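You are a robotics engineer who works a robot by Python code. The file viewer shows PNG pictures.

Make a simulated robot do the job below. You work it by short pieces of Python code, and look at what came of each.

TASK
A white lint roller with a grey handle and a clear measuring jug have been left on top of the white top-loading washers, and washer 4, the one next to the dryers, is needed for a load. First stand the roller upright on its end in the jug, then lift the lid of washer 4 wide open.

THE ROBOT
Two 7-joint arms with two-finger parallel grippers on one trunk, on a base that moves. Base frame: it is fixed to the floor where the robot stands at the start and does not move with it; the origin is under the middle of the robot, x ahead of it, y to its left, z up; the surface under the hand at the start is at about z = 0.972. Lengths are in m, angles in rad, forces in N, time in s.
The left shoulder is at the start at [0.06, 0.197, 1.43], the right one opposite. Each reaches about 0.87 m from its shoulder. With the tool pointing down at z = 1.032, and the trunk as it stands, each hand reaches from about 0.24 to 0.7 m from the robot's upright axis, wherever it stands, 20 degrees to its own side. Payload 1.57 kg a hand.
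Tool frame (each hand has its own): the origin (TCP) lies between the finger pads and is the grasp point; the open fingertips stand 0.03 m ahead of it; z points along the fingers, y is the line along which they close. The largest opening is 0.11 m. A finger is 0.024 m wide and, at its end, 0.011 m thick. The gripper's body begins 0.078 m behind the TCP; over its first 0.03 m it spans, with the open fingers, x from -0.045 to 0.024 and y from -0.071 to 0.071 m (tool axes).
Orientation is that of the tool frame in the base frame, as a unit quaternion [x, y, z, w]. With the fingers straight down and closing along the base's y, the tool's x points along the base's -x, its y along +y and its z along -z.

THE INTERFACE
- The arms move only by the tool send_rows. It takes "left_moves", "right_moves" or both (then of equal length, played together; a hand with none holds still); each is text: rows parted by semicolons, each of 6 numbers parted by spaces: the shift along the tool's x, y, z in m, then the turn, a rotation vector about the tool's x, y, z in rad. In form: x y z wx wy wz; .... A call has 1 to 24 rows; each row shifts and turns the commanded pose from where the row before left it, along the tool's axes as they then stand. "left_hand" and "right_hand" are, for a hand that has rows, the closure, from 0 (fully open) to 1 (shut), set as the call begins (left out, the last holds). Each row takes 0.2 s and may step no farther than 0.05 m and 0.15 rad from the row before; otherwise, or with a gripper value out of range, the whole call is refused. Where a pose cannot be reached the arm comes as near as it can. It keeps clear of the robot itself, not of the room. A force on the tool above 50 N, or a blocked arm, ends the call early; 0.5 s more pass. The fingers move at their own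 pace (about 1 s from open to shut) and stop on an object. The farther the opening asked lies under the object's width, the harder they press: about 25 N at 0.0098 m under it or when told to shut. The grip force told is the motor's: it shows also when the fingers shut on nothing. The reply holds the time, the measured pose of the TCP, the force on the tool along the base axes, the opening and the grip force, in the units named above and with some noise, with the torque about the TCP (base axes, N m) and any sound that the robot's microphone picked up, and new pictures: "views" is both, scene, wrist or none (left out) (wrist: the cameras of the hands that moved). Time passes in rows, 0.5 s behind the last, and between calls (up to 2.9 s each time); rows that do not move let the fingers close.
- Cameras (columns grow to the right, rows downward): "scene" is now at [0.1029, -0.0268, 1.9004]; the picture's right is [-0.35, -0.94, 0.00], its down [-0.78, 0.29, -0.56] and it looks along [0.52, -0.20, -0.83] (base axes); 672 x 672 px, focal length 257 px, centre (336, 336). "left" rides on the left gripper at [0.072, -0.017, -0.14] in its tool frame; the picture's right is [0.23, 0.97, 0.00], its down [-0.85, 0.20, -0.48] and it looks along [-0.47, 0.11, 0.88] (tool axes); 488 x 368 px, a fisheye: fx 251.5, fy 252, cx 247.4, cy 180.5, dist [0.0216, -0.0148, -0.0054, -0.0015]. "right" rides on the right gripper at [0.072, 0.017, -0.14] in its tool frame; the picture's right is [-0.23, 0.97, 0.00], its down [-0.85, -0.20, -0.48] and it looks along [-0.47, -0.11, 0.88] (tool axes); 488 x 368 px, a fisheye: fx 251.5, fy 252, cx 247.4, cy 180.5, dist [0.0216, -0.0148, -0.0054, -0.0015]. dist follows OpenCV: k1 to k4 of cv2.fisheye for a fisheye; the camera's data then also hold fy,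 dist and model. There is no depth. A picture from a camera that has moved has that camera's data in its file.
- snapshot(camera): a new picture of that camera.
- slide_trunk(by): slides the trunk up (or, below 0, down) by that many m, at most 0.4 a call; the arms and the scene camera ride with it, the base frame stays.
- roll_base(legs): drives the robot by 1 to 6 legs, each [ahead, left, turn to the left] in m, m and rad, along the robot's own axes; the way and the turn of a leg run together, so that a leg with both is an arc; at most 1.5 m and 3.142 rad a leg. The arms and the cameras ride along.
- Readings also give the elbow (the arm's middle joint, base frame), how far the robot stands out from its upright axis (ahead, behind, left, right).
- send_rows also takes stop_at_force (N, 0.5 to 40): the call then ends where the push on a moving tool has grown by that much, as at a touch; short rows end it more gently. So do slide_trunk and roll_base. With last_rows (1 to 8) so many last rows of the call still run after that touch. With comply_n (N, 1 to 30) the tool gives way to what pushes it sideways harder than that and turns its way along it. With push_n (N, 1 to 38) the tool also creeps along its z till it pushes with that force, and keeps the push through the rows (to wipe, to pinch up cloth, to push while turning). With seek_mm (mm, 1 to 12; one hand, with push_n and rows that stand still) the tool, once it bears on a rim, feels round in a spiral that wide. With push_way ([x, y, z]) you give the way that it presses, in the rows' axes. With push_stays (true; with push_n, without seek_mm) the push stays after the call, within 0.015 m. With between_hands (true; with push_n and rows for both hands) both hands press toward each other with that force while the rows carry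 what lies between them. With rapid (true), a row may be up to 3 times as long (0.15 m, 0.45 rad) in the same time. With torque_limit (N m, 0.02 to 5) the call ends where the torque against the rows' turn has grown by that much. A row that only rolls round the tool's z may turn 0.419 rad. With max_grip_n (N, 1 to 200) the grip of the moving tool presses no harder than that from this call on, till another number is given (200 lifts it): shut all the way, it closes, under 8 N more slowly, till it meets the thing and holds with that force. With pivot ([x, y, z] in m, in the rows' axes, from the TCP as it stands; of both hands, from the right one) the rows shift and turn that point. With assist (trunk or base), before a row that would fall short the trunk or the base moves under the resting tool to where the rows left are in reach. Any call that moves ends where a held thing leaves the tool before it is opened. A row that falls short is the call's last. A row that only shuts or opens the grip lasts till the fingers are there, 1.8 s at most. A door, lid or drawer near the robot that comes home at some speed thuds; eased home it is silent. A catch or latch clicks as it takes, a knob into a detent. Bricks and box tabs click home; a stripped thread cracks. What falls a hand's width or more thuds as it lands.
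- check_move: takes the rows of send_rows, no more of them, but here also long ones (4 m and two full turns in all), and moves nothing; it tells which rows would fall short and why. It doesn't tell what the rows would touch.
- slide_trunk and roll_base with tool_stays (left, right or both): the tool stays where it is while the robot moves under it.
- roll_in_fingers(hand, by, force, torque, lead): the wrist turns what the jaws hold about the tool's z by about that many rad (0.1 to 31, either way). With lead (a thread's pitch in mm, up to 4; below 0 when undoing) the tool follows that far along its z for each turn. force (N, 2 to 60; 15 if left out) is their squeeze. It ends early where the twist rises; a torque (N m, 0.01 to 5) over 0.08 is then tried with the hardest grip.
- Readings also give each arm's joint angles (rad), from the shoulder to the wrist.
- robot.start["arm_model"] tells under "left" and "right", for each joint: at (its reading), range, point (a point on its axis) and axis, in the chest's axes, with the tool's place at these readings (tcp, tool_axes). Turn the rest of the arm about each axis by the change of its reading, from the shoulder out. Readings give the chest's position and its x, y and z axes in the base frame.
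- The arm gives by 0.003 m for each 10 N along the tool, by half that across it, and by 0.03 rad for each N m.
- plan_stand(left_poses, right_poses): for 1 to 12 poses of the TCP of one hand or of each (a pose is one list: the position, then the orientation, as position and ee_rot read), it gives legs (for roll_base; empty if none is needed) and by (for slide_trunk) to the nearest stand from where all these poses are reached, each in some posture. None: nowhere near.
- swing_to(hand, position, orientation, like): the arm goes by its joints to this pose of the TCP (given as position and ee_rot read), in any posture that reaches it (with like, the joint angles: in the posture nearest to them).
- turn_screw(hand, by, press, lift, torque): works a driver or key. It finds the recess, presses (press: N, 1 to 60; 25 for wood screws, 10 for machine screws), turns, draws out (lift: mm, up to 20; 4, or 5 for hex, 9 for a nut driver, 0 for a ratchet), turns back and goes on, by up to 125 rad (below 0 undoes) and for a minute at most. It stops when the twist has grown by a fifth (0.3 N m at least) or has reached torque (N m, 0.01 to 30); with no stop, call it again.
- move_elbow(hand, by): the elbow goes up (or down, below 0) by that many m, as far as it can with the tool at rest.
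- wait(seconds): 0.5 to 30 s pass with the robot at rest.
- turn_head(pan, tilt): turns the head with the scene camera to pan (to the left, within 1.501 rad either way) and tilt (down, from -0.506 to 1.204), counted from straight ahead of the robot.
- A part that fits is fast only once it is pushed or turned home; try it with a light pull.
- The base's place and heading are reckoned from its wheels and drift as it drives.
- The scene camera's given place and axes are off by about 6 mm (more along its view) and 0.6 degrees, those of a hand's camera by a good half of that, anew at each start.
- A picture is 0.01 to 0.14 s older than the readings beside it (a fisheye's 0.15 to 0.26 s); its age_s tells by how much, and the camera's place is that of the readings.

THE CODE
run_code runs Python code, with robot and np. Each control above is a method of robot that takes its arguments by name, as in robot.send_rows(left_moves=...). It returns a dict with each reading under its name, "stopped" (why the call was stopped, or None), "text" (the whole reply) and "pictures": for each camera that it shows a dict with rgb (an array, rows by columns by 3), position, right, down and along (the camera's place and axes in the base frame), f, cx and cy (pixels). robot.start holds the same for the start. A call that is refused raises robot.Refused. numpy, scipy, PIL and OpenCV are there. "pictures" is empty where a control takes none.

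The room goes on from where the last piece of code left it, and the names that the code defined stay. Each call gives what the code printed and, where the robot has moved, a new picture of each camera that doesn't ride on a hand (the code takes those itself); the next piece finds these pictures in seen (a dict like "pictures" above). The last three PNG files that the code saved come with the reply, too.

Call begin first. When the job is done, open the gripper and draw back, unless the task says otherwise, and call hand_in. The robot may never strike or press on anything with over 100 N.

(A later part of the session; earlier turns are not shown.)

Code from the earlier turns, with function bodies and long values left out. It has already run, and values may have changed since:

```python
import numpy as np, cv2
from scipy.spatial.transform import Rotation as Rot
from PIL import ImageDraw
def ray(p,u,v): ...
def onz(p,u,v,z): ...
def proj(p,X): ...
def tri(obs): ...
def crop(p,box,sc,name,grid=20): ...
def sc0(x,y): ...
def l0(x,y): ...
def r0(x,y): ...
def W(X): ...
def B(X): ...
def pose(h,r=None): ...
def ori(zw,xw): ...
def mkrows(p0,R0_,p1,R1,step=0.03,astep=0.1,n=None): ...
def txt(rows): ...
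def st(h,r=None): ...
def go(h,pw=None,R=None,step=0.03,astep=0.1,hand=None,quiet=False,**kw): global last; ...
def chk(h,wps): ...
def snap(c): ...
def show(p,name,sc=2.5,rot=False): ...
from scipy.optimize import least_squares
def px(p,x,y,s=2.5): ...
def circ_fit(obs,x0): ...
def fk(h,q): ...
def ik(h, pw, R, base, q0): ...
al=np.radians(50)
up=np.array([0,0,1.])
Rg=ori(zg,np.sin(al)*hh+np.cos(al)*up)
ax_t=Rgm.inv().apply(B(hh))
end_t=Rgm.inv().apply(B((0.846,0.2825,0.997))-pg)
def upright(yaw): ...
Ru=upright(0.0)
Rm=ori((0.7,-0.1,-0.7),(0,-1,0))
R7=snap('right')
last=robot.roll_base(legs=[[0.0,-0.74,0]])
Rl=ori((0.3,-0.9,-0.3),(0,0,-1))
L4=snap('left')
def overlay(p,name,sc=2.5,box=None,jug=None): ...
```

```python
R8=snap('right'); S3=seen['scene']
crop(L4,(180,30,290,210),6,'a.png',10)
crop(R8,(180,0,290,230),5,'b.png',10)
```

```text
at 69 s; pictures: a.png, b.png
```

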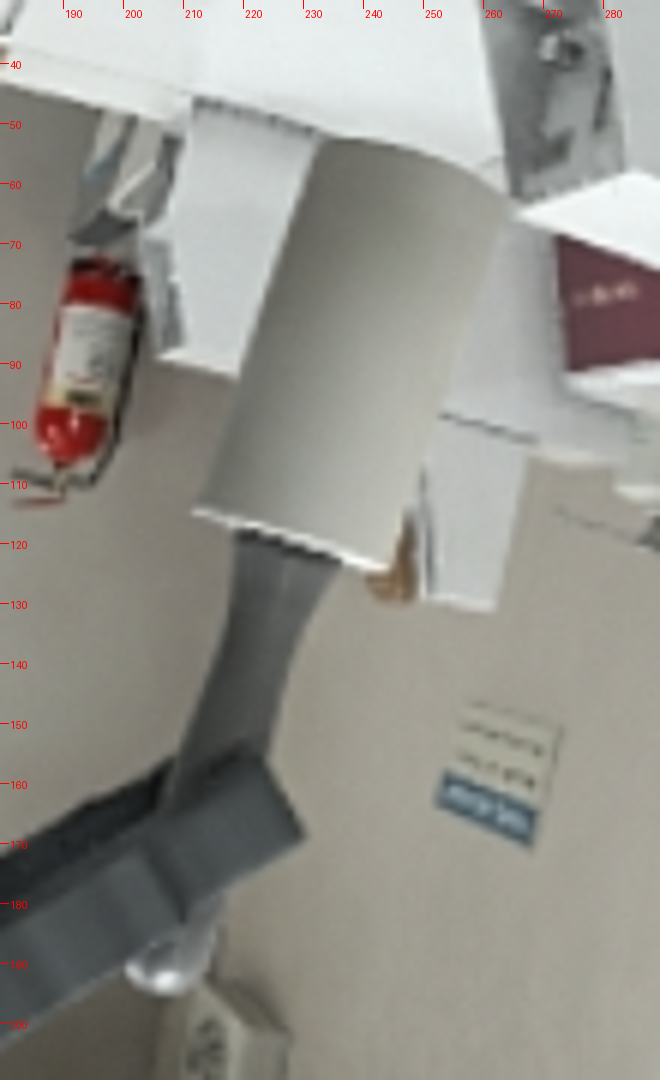

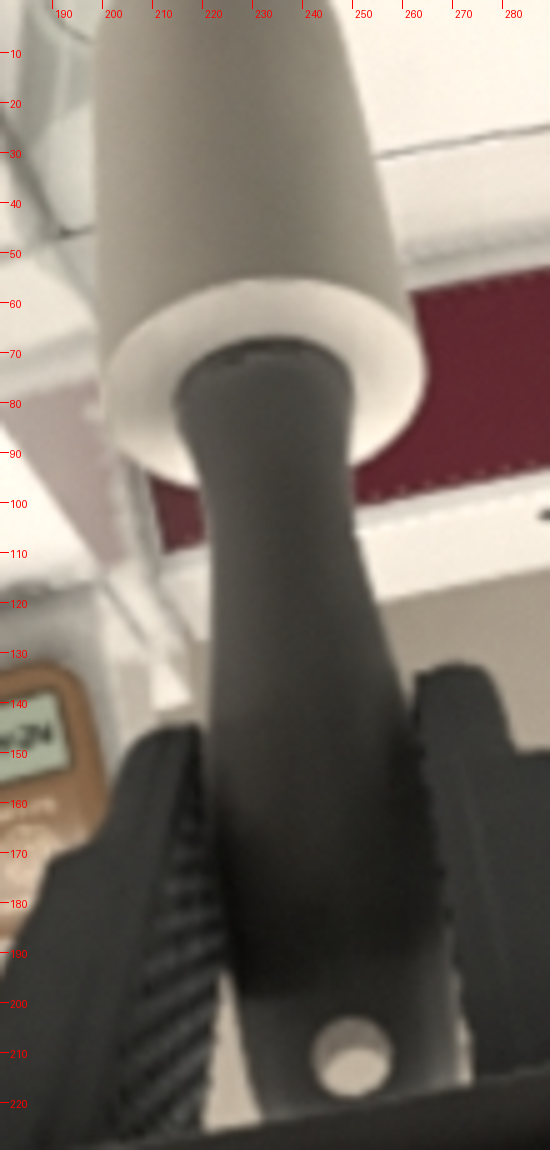

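```python
def cp(p,box,sc,x,y): return (p,box[0]+x/sc-.5,box[1]+y/sc-.5)
def sil_plane(o1,o2):
    o,d1=ray(*o1);_,d2=ray(*o2);n=np.cross(d1,d2);return o,n/np.linalg.norm(n)
def cylfit(sil,c0,a0):
    def res(x):
        c=np.array([x[0],x[1],c0[2]]);ax=np.array([x[2],x[3],-1.]);ax/=np.linalg.norm(ax);out=[]
        for ob in sil:
            o,d=ray(*ob);n=np.cross(d,ax);n/=np.linalg.norm(n);out.append(abs((c-o)@n)-x[4])
        return out
    s=least_squares(res,[c0[0],c0[1],a0[0],a0[1],.026]);x=s.x
    ax=np.array([x[2],x[3],-1.]);ax/=np.linalg.norm(ax)
    return np.array([x[0],x[1],c0[2]]),ax,x[4],s.fun
bl=(180,30);br=(180,0)
sil=[cp(L4,bl,6,*q) for q in [(320,141),(240,375),(195,505),(505,210),(440,400),(392,550)]]+[cp(R8,br,5,*q) for q in [(96,10),(95,200),(102,390),(330,5),(375,155),(424,350)]]
pr,Rr_=pose('right')
c,axv,rad,f=cylfit(sil,pr+np.array([0,0,-.14]),(0,0))
print(W(c),W(axv),rad,f.round(4),np.degrees(np.arccos(-axv[2])))
def along_axis(ob,c,axv):
    o,d=ray(*ob);A=np.column_stack([axv,-d]);s=np.linalg.lstsq(A,o-c,rcond=None)[0];return s[0]
for q in [(320,140),(510,205),(193,510),(388,573),(160,993)]:
    s_=along_axis(cp(L4,bl,6,*q),c,axv);print(q,s_,W(c+s_*axv))
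print(W(pr), Rr_.inv().apply(axv))
```

```text
[ 0.5591 -0.4353  1.2799] [ 0.0955  0.03   -0.995 ] 0.025913479809824752 [-0.0001 -0.0006 -0.0001 -0.0002 -0.0004  0.     -0.0004  0.0006  0.0006
 -0.0004  0.0006  0.0006] 5.744609284786821
(320, 140) 0.04400085814996326 [ 0.5633 -0.434   1.2361]
(510, 205) 0.04351774210829772 [ 0.5632 -0.434   1.2366]
(193, 510) -0.059312620478818565 [ 0.5534 -0.4371  1.3389]
(388, 573) -0.05956249741340646 [ 0.5534 -0.4371  1.3392]
(160, 993) -0.18304939951903232 [ 0.5416 -0.4408  1.462 ]
[ 0.5368 -0.4375  1.4199] [0.6952 0.0233 0.7184]
at 69 s; pictures: none, as the robot has not moved
```

```python
ax_t=Rr_.inv().apply(axv); ax_t[1]=0.018; ax_t/=np.linalg.norm(ax_t)
end_t=Rr_.inv().apply(c+0.0437*axv-pr); print(ax_t,end_t)
J=np.array([0.717,-0.467])
Ru=upright(0.0)
def tcp_for(endW,R): return np.array(endW)-W(R.apply(end_t))
T1=tcp_for((J[0]-0.02,J[1]+0.01,1.20),Ru);print(T1)
print(chk('right',[(T1,Ru),(tcp_for((J[0],J[1],0.975),Ru),Ru)]))
go('right',T1,Ru,step=0.02)
Rl=ori((0.45,-0.8,-0.42),(0,0,-1))
print(chk('left',[((0.60,-0.25,1.27),Rl)]))
go('left',(0.60,-0.25,1.27),Rl)
L5=snap('left');R9=snap('right')
overlay(L5,'left.png',jug=J);overlay(R9,'right.png',jug=J)
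```

```text
[0.6953 0.018  0.7185] [0.1225 0.0022 0.1392]
[ 0.6882 -0.4559  1.3852]
every row is in reach
right t 71.0 W [ 0.6889 -0.4568  1.3852] z [ 0.697 -0.016 -0.717] x [-0.717 -0.016 -0.697] F [ 0.9 -1.3 -0.9] T [ 0.01  0.   -0.02] w 0.0298 25.0 q [0.031, 0.48, 0.035, 1.627, -0.113, 0.264, 0.084] elb [ 0.23 -0.46  1.69] stop None
    ["right joints allow a turn about the tool's z of: [3.84, -3.84]"]
every row is in reach
left t 73.0 W [ 0.5983 -0.2499  1.2705] z [ 0.446 -0.793 -0.414] x [-0.199  0.363 -0.91 ] F [1.  0.3 0.3] T [ 0.03 -0.02 -0.01] w 0.1099 0.1 q [0.548, 0.955, 0.717, 1.826, 1.47, 0.501, -2.625] elb [0.3  0.06 1.59] stop None
    ["left joints allow a turn about the tool's z of: [2.618, -5.585]"]
at 73 s; pictures: scene, left.png, right.png
```

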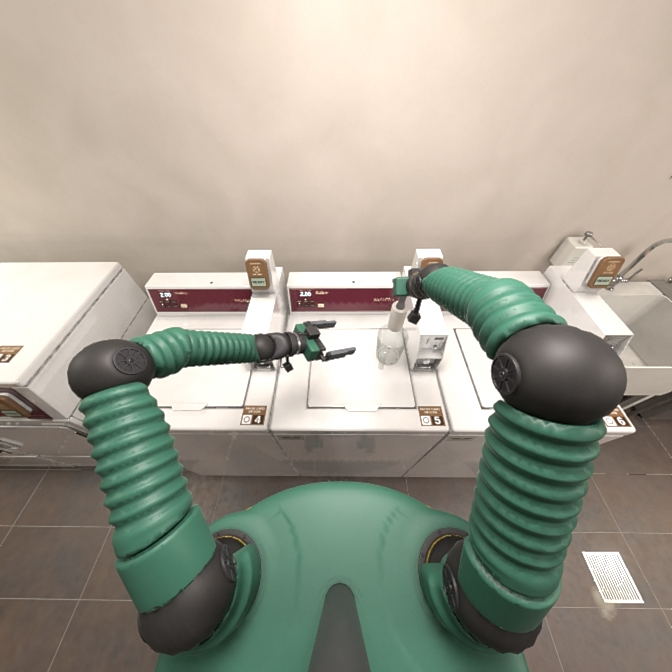

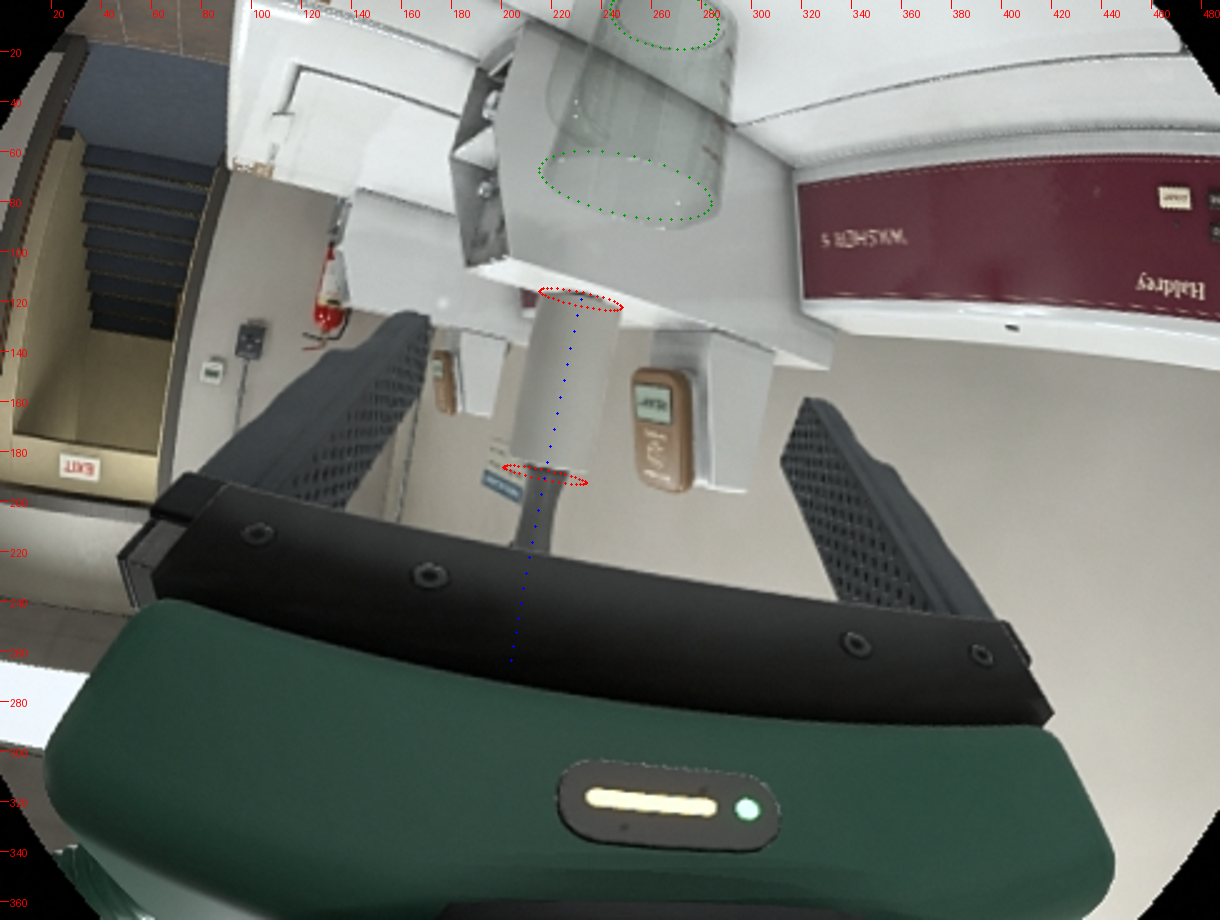

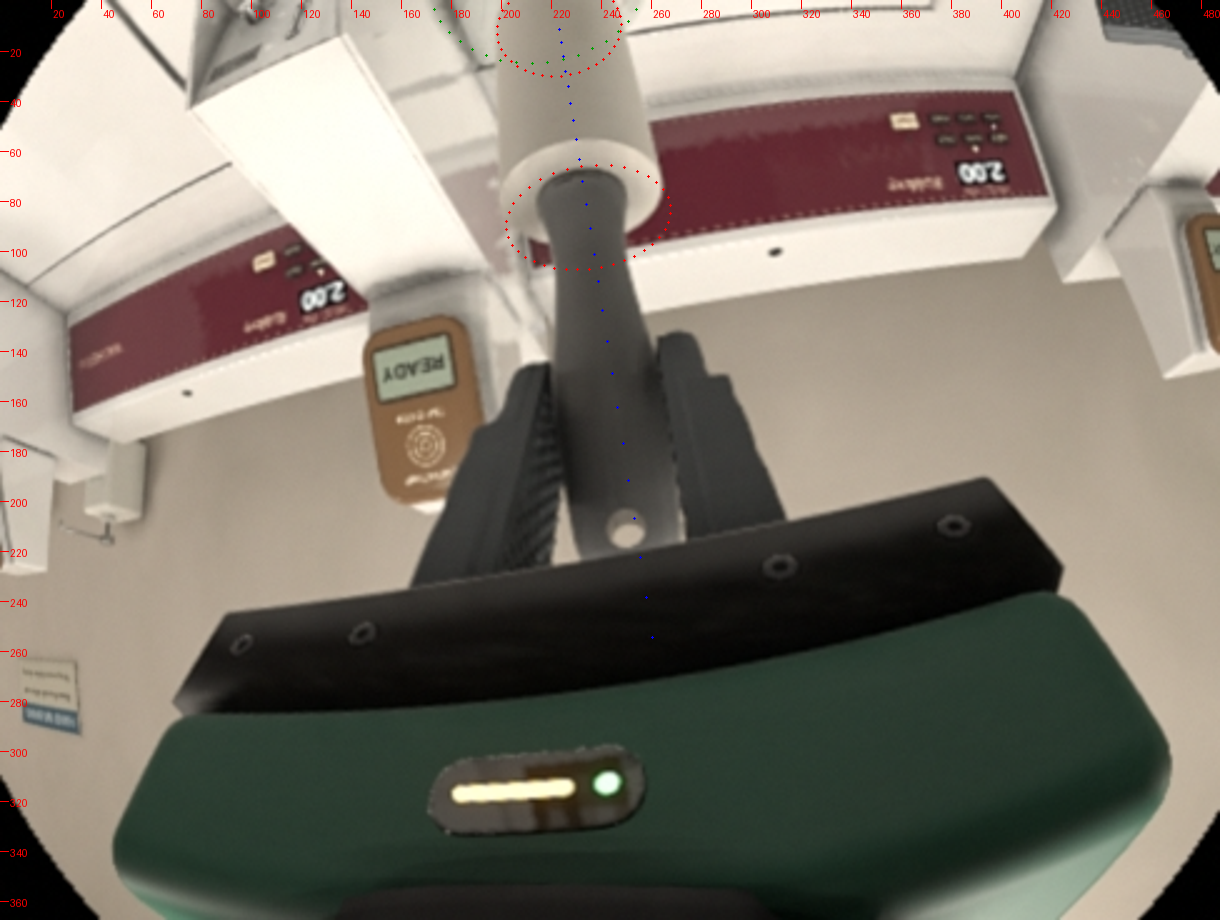

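```python
J=np.array([0.722,-0.469])
go('right',tcp_for((J[0],J[1],1.14),Ru),Ru,step=0.015)
Rl=ori((0.48,-0.76,-0.45),(0,0,-1))
print(chk('left',[((0.60,-0.27,1.19),Rl)]))
go('left',(0.60,-0.27,1.19),Rl)
L6=snap('left');R10=snap('right');S4=snap('scene')
overlay(L6,'left.png',sc=4,box=(140,0,360,230),jug=J);overlay(R10,'right.png',sc=4,box=(120,0,340,200),jug=J);overlay(S4,'a.png',sc=9,box=(350,280,440,380),jug=J)
```

```text
right t 75.1 W [ 0.7123 -0.4665  1.3249] z [ 0.696 -0.009 -0.718] x [-0.718 -0.012 -0.696] F [-0.5  0.8 -0.3] T [-0.04  0.01  0.  ] w 0.0298 24.7 q [0.063, 0.642, 0.049, 1.569, -0.108, 0.162, 0.063] elb [ 0.27 -0.46  1.66] stop None
    ["right joints allow a turn about the tool's z of: [4.014, -4.014]"]
every row is in reach
left t 76.3 W [ 0.5997 -0.2696  1.1899] z [ 0.473 -0.762 -0.443] x [-0.239  0.373 -0.897] F [ 0.3 -0.7  0. ] T [ 0.    0.02 -0.01] w 0.1099 0.1 q [0.496, 1.173, 0.721, 1.775, 1.73, 0.407, -2.983] elb [0.33 0.06 1.53] stop None
    ["left joints allow a turn about the tool's z of: [0.0, -6.283]"]
at 76 s; pictures: scene, left.png, right.png, a.png
```

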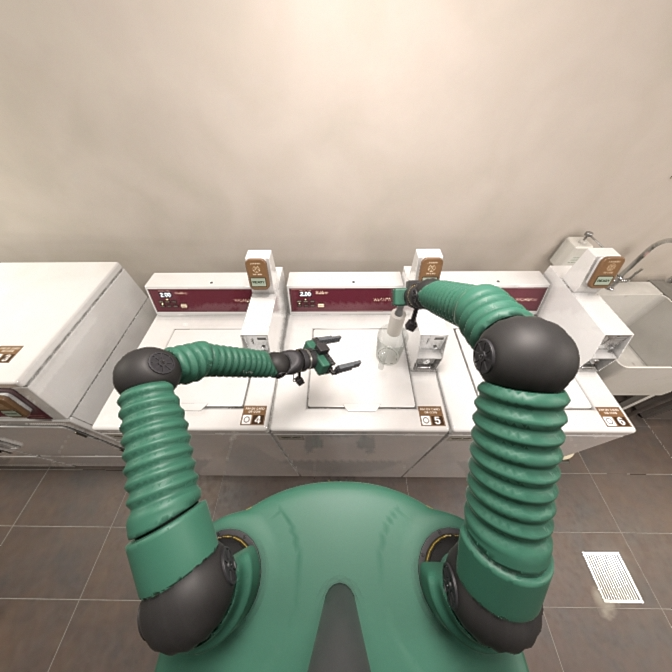

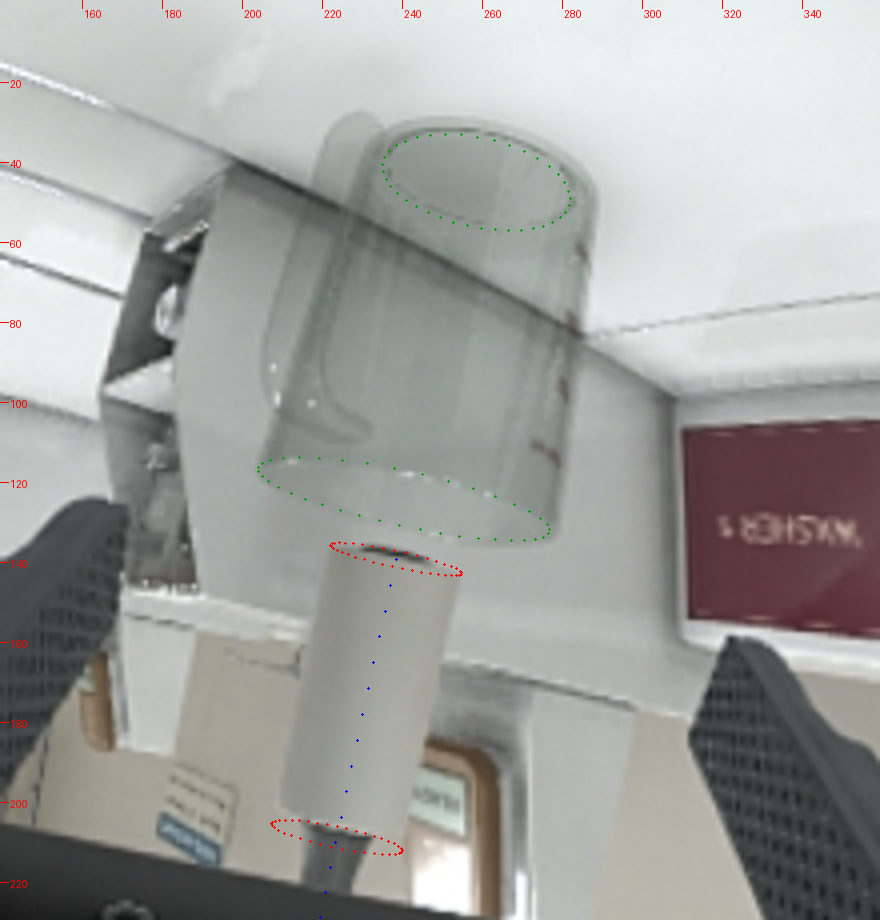

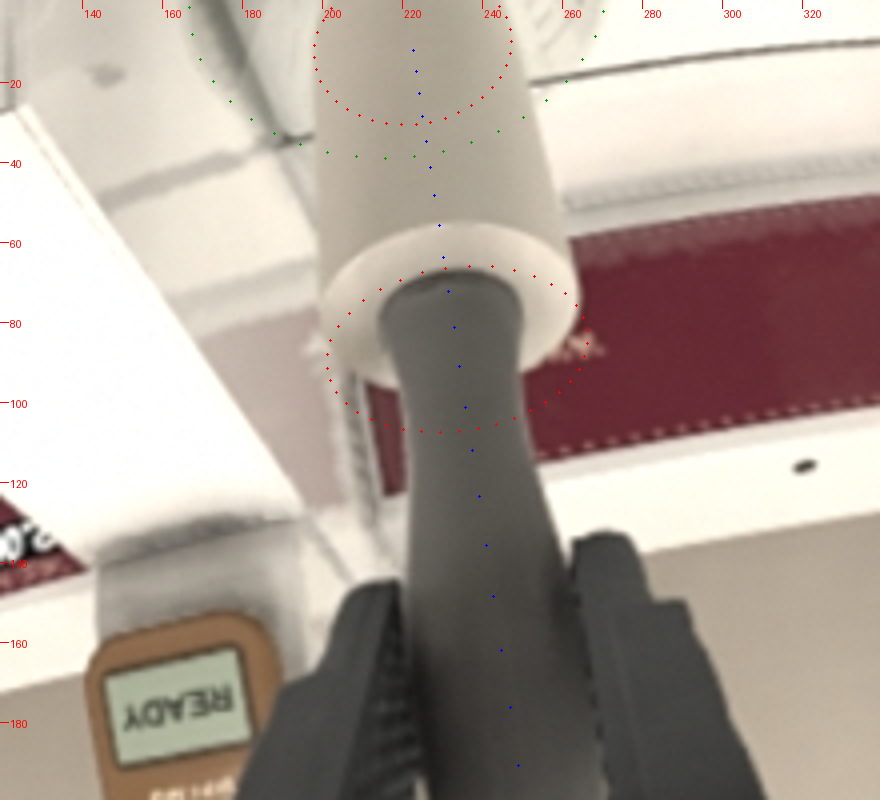

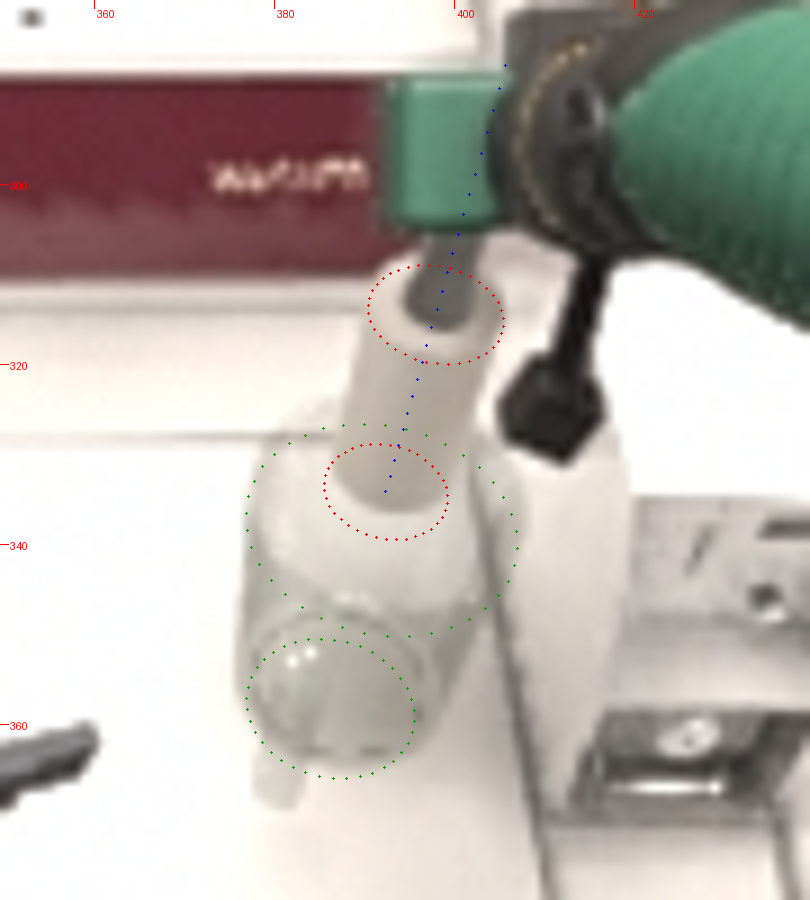

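```python
J=np.array([0.723,-0.469])
go('right',tcp_for((J[0],J[1],0.998),Ru),Ru,step=0.012,stop_at_force=4)
last=robot.wait(seconds=1.0);st('right')
L7=snap('left');R11=snap('right');S5=snap('scene')
overlay(L7,'left.png',sc=4,box=(140,0,360,230),jug=J);overlay(R11,'right.png',jug=J)
```

```text
right t 82.3 W [ 0.7134 -0.4684  1.1816] z [ 0.696 -0.009 -0.718] x [-0.718 -0.012 -0.696] F [-0.5 -0.2 -0.3] T [-0.04  0.01 -0.01] w 0.0298 24.7 q [0.026, 0.93, -0.007, 1.573, -0.098, -0.134, 0.072] elb [ 0.33 -0.46  1.59] stop None
    ["right joints allow a turn about the tool's z of: [5.585, -2.793]"]
right t 83.3 W [ 0.7149 -0.4676  1.1827] z [ 0.696 -0.009 -0.718] x [-0.718 -0.012 -0.696] F [ 0.3  0.6 -0.8] T [ 0.    0.02 -0.01] w 0.0298 25.0 q [0.026, 0.934, -0.007, 1.569, -0.096, -0.134, 0.072] elb [ 0.33 -0.46  1.59] stop None
at 83 s; pictures: scene, left.png, right.png
```

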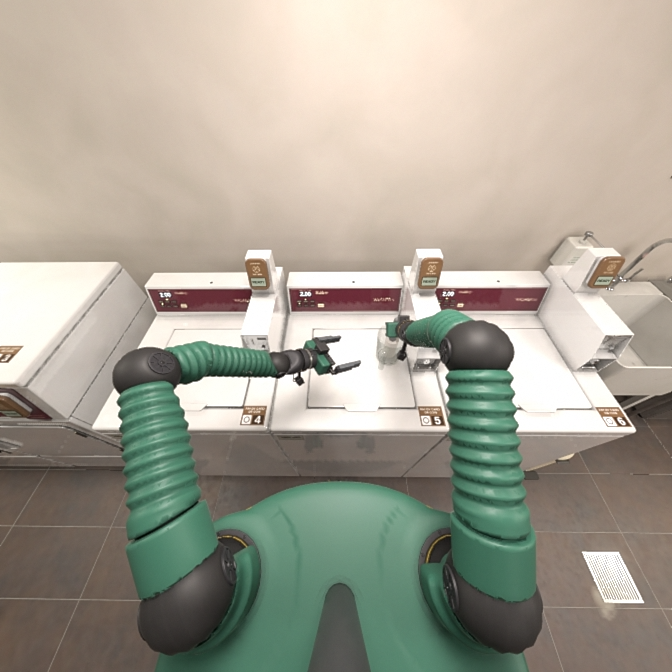

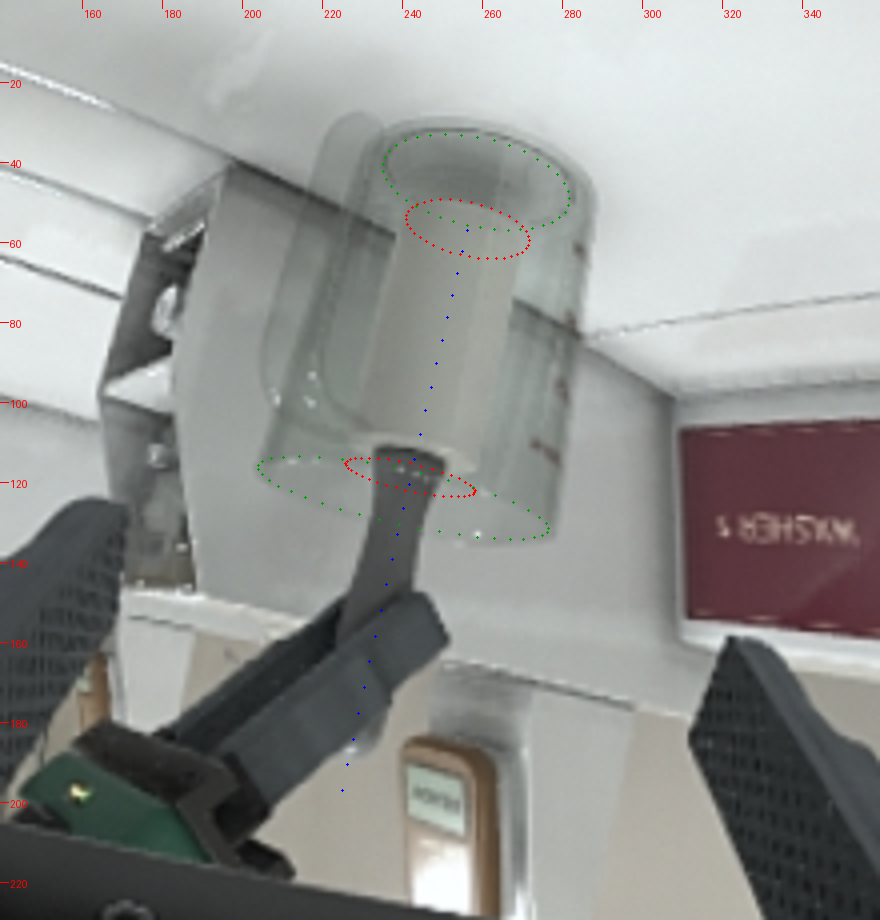

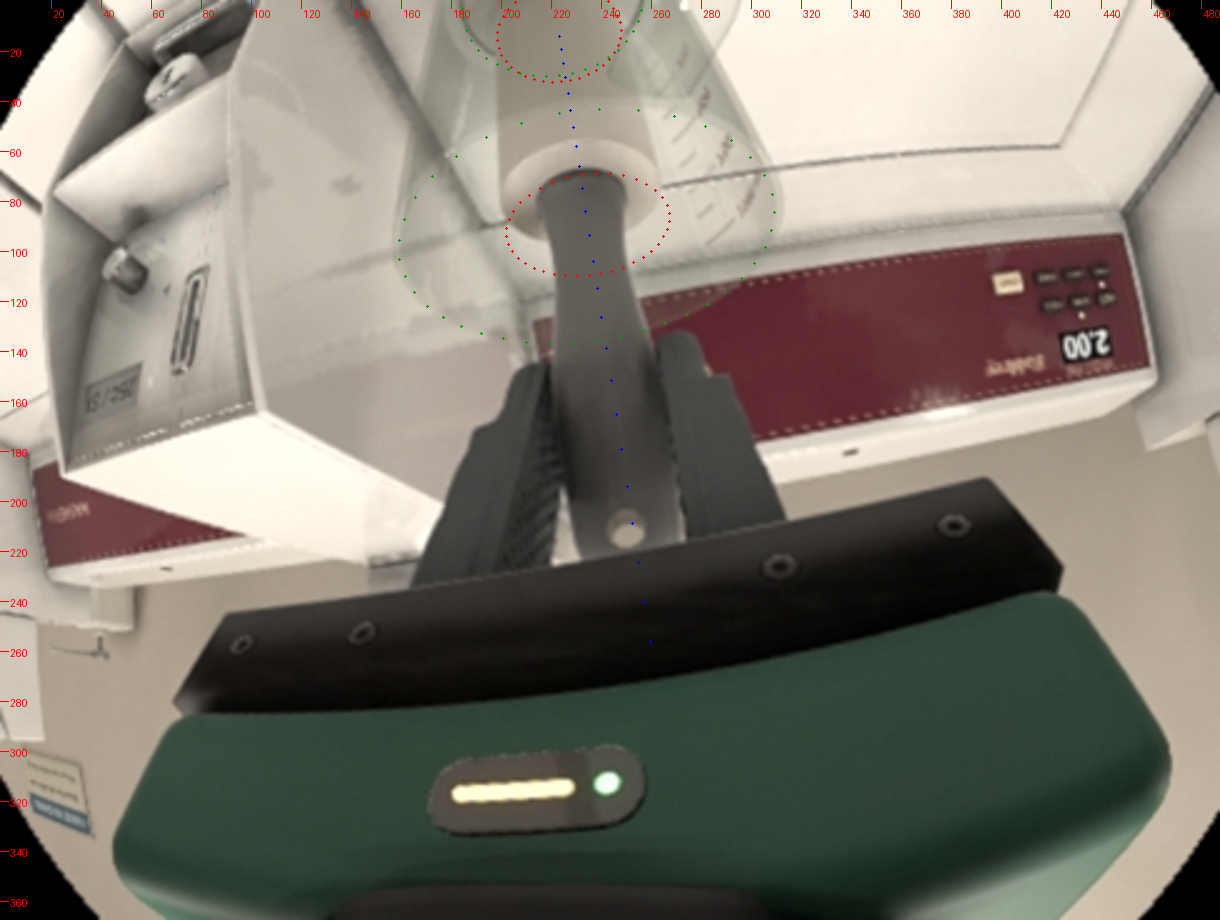

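```python
go('right',tcp_for((J[0],J[1],0.968),Ru),Ru,step=0.0015,stop_at_force=2.5)
last=robot.wait(seconds=1.0);st('right')
pr,Rr_=pose('right');print('end',W(pr+Rr_.apply(end_t)))
L8=snap('left');R12=snap('right')
crop(L8,(140,0,360,230),4,'left.png');show(R12,'right.png')
```

```text
right t 87.4 W [ 0.7126 -0.4679  1.1606] z [ 0.692 -0.016 -0.722] x [-0.722 -0.013 -0.692] F [-0.9 -0.   0.1] T [ 0.03 -0.03  0.04] w 0.0298 25.2 q [0.01, 0.984, -0.026, 1.553, -0.084, -0.166, 0.073] elb [ 0.33 -0.46  1.57] stop stopped in row 18 (right hand): the force on the tool changed by as much as was asked; the commanded pose now lies on the row's line, as far along as the tool got
    ["right joints allow a turn about the tool's z of: [5.585, -2.618]", "stopped in row 18 (right hand): the force on the tool changed by as much as was asked; the commanded pose now lies on the row's line, as far along as the tool got"]
right t 88.4 W [ 0.712  -0.4685  1.1601] z [ 0.694 -0.017 -0.72 ] x [-0.72  -0.01  -0.694] F [ 0.2 -0.7 -1.2] T [-0.02 -0.01  0.  ] w 0.0298 25.0 q [0.009, 0.984, -0.028, 1.557, -0.082, -0.169, 0.073] elb [ 0.33 -0.46  1.57] stop None
end [ 0.7203 -0.4699  0.9749]
at 88 s; pictures: scene, left.png, right.png
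```

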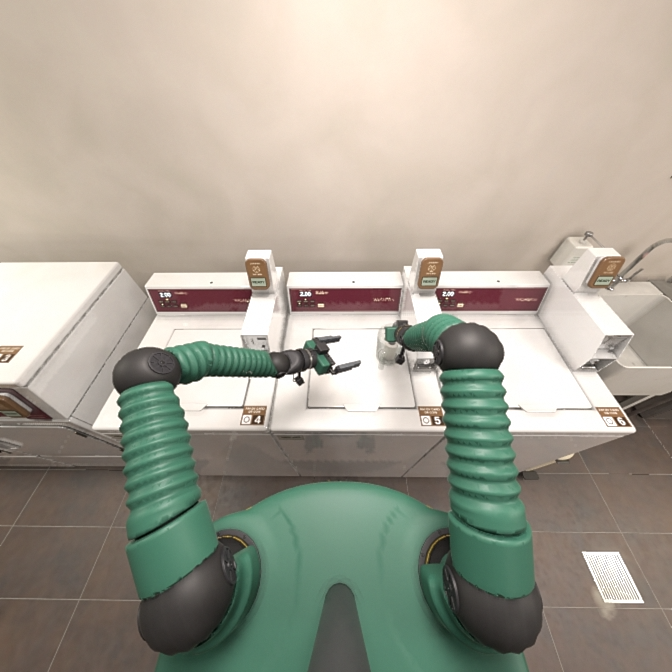

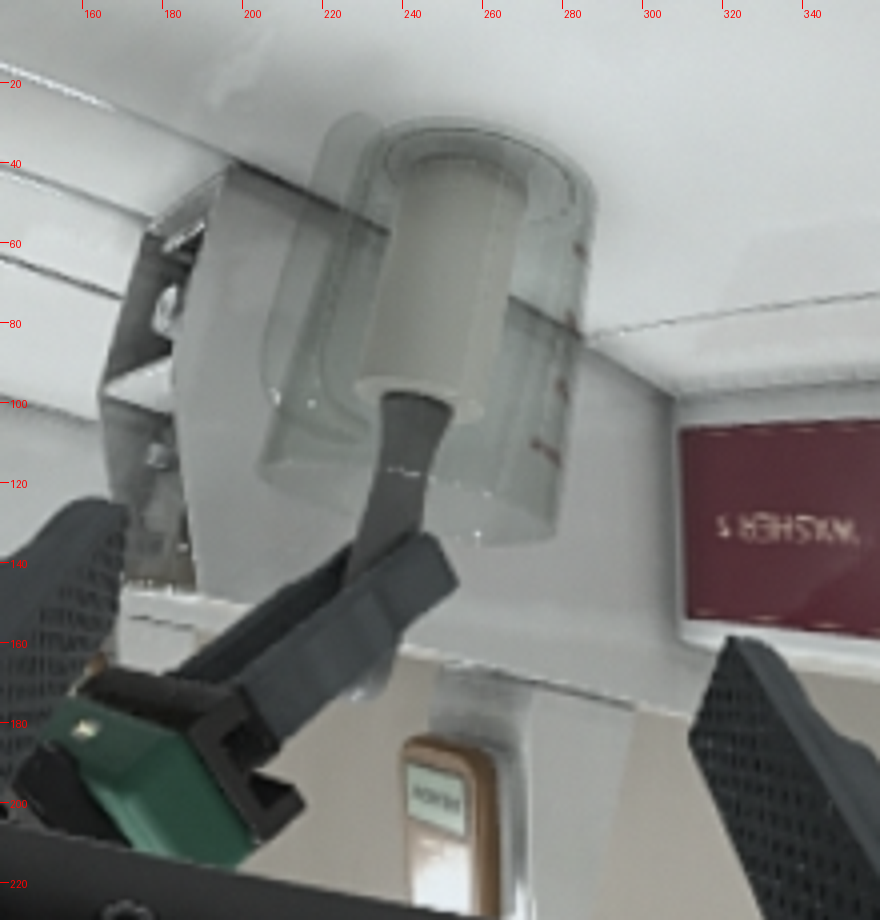

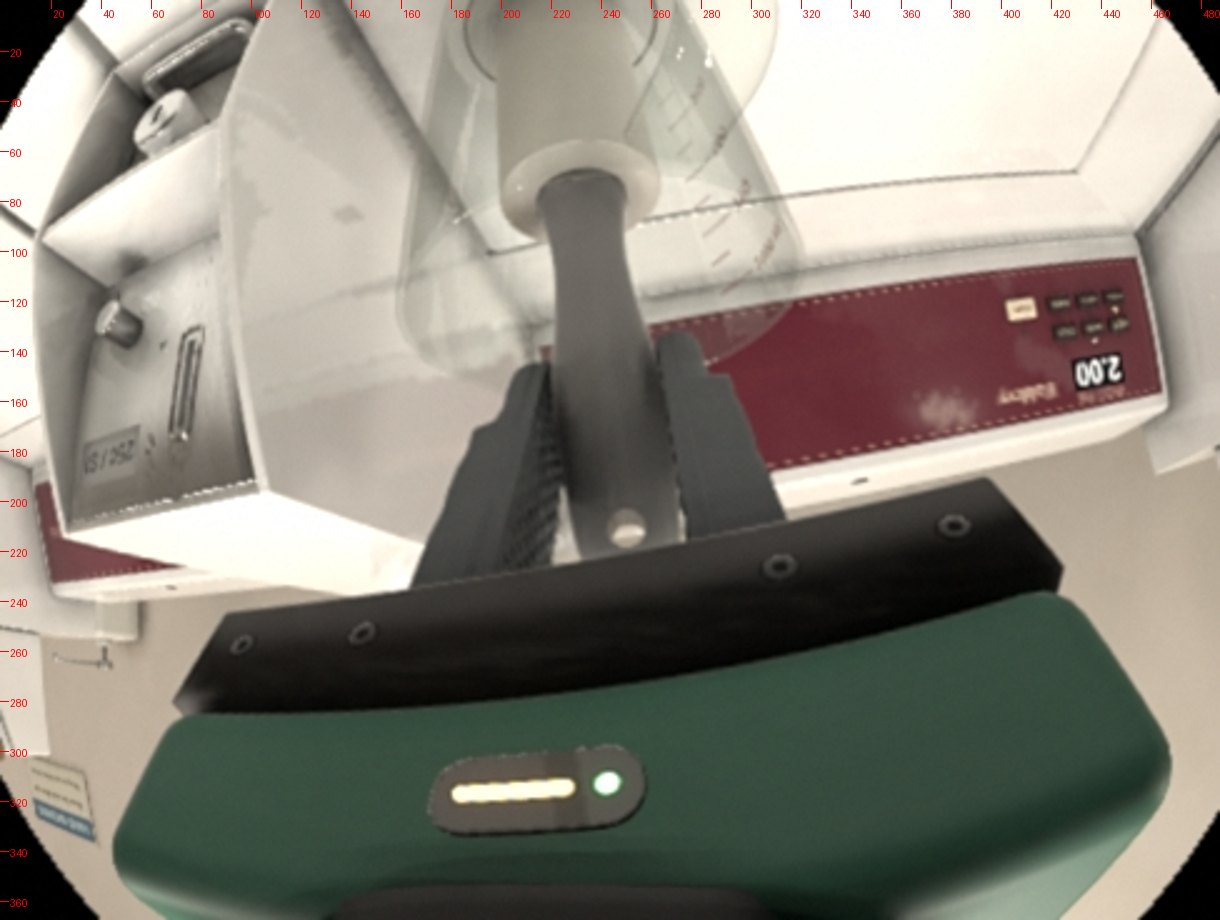

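```python
Z3='0 0 0 0 0 0; 0 0 0 0 0 0; 0 0 0 0 0 0'
last=robot.send_rows(right_moves=Z3,right_hand=0.66); st('right')
last=robot.wait(seconds=1.0)
last=robot.send_rows(right_moves=Z3,right_hand=0.42); st('right')
L9=snap('left');R13=snap('right')
crop(L9,(140,0,360,230),4,'left.png');show(R13,'right.png')
```

```text
right t 89.4 W [ 0.7121 -0.4683  1.1599] z [ 0.692 -0.016 -0.722] x [-0.722 -0.013 -0.692] F [ 0.3 -0.9  0.8] T [ 0.03  0.01 -0.01] w 0.0373 0.1 q [0.009, 0.984, -0.03, 1.555, -0.082, -0.166, 0.073] elb [ 0.33 -0.46  1.57] stop None
    ["right joints allow a turn about the tool's z of: [5.585, -2.618]"]
right t 91.6 W [ 0.7114 -0.4682  1.1602] z [ 0.691 -0.017 -0.723] x [-0.723 -0.013 -0.69 ] F [ 0.1 -0.6 -0.3] T [ 0.   -0.01  0.01] w 0.0637 0.0 q [0.007, 0.983, -0.03, 1.557, -0.082, -0.166, 0.073] elb [ 0.33 -0.46  1.57] stop None
    ["right joints allow a turn about the tool's z of: [5.585, -2.618]"]
at 92 s; pictures: scene, left.png, right.png
```

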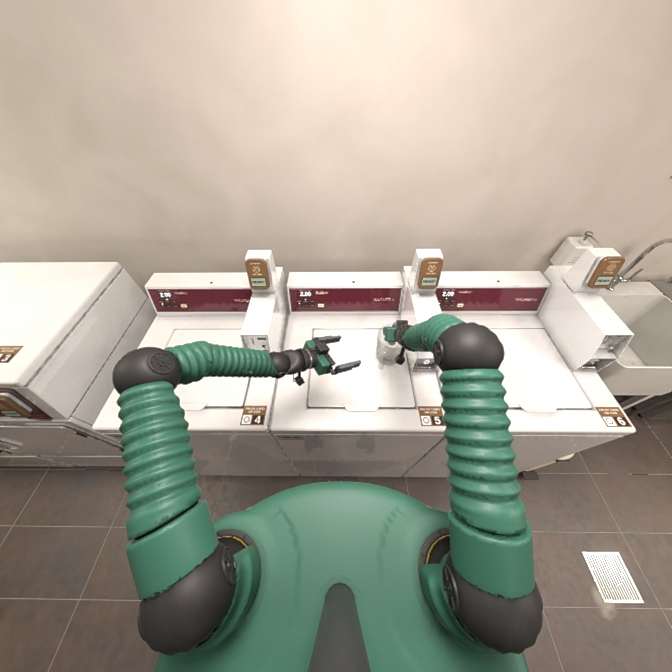

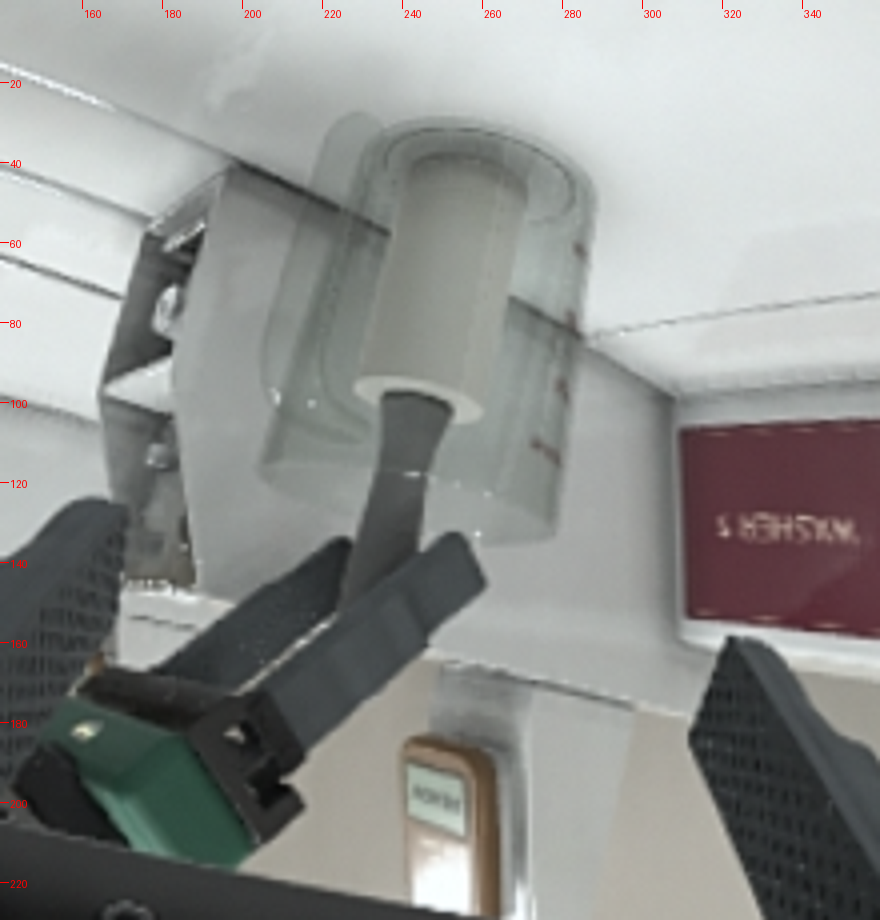

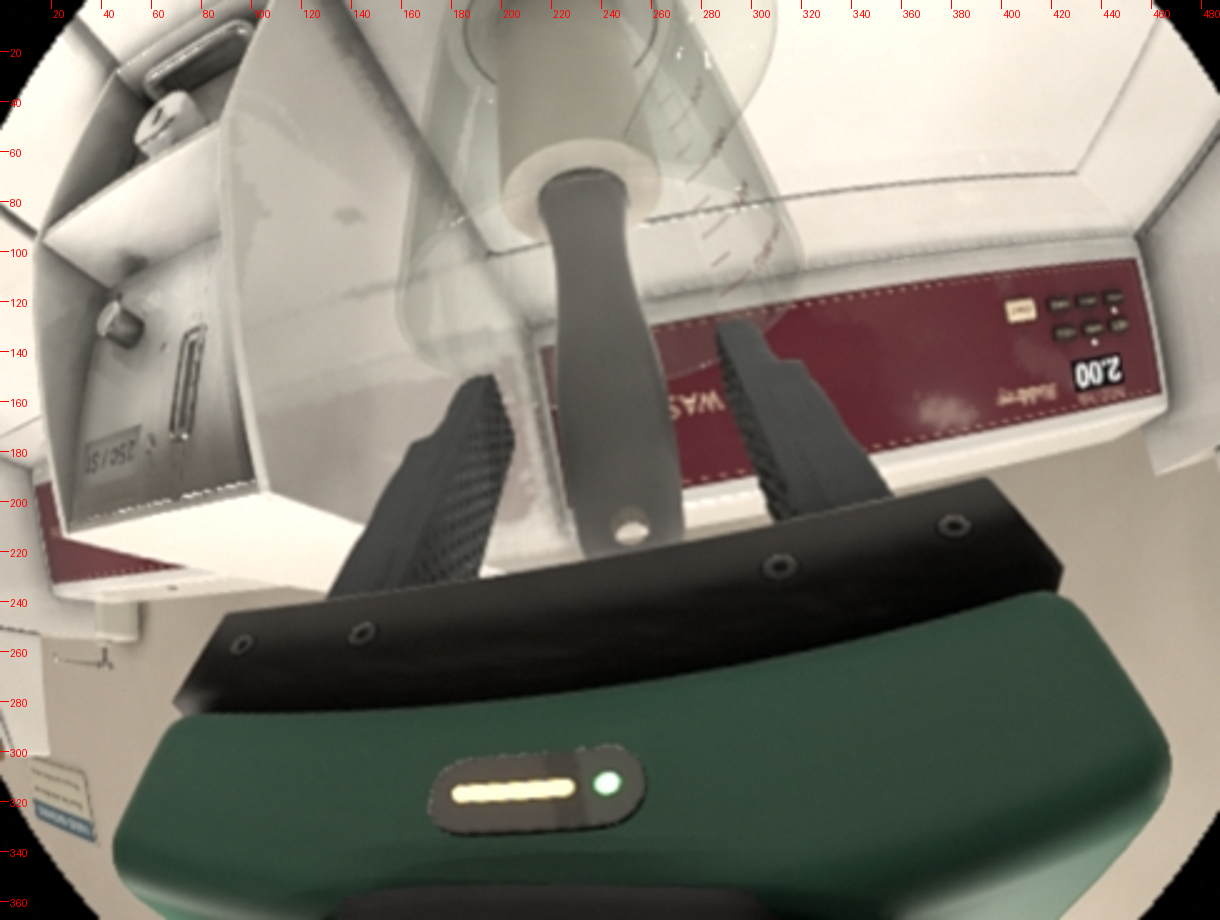

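```python
last=robot.send_rows(right_moves='; '.join(['0 0 -0.012 0 0 0']*5+['0 0 -0.025 0 0 0']*4)); st('right')
L10=snap('left'); crop(L10,(140,0,360,230),4,'left.png')
go('right',(0.50,-0.47,1.36),ori((0.6,0,-0.8),(-1,0,0)))
go('left',(0.50,-0.18,1.33),ori((0.55,-0.5,-0.67),(0,0,-1)))
go('left',(0.44,0.02,1.33),ori((0.6,0,-0.8),(-1,0,0)))
R14=snap('right');show(R14,'right.png')
```

```text
right t 93.9 W [ 0.6002 -0.4624  1.2778] z [ 0.694 -0.016 -0.72 ] x [-0.72  -0.012 -0.694] F [ 0.  -0.1  0.3] T [-0.04  0.    0.01] w 0.0637 0.1 q [-0.017, 0.468, -0.049, 2.091, -0.075, -0.188, 0.063] elb [ 0.23 -0.45  1.69] stop None
    ["right joints allow a turn about the tool's z of: [5.411, -3.142]"]
right t 95.5 W [ 0.5013 -0.4726  1.3556] z [ 0.599 -0.001 -0.801] x [-0.801  0.001 -0.599] F [-0.1  0.1 -0.1] T [-0.02  0.05  0.01] w 0.0637 0.0 q [0.51, 0.042, 0.447, 2.293, 0.113, 0.168, -0.166] elb [ 0.1  -0.46  1.74] stop None
    ["right joints allow a turn about the tool's z of: [3.316, -4.014]"]
left t 98.1 W [ 0.498  -0.1806  1.3302] z [ 0.548 -0.499 -0.671] x [-0.499  0.449 -0.741] F [ 0.4 -0.  -0.5] T [-0.01  0.03  0.  ] w 0.1099 0.0 q [0.552, 0.255, 0.604, 2.311, 1.669, 0.391, -2.292] elb [ 0.16 -0.02  1.72] stop None
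    ["left joints allow a turn about the tool's z of: [0.698, -6.283]"]
left t 100.9 W [0.4395 0.0186 1.3305] z [ 0.602 -0.001 -0.798] x [-0.798  0.002 -0.602] F [ 0.7 -0.7  0.3] T [ 0.01  0.01 -0.03] w 0.1099 0.1 q [0.717, -0.033, 0.405, 2.484, 1.26, 0.209, -1.504] elb [ 0.08 -0.05  1.74] stop None
    ["left joints allow a turn about the tool's z of: [1.396, -4.538]"]
at 101 s; pictures: scene, left.png, right.png
```

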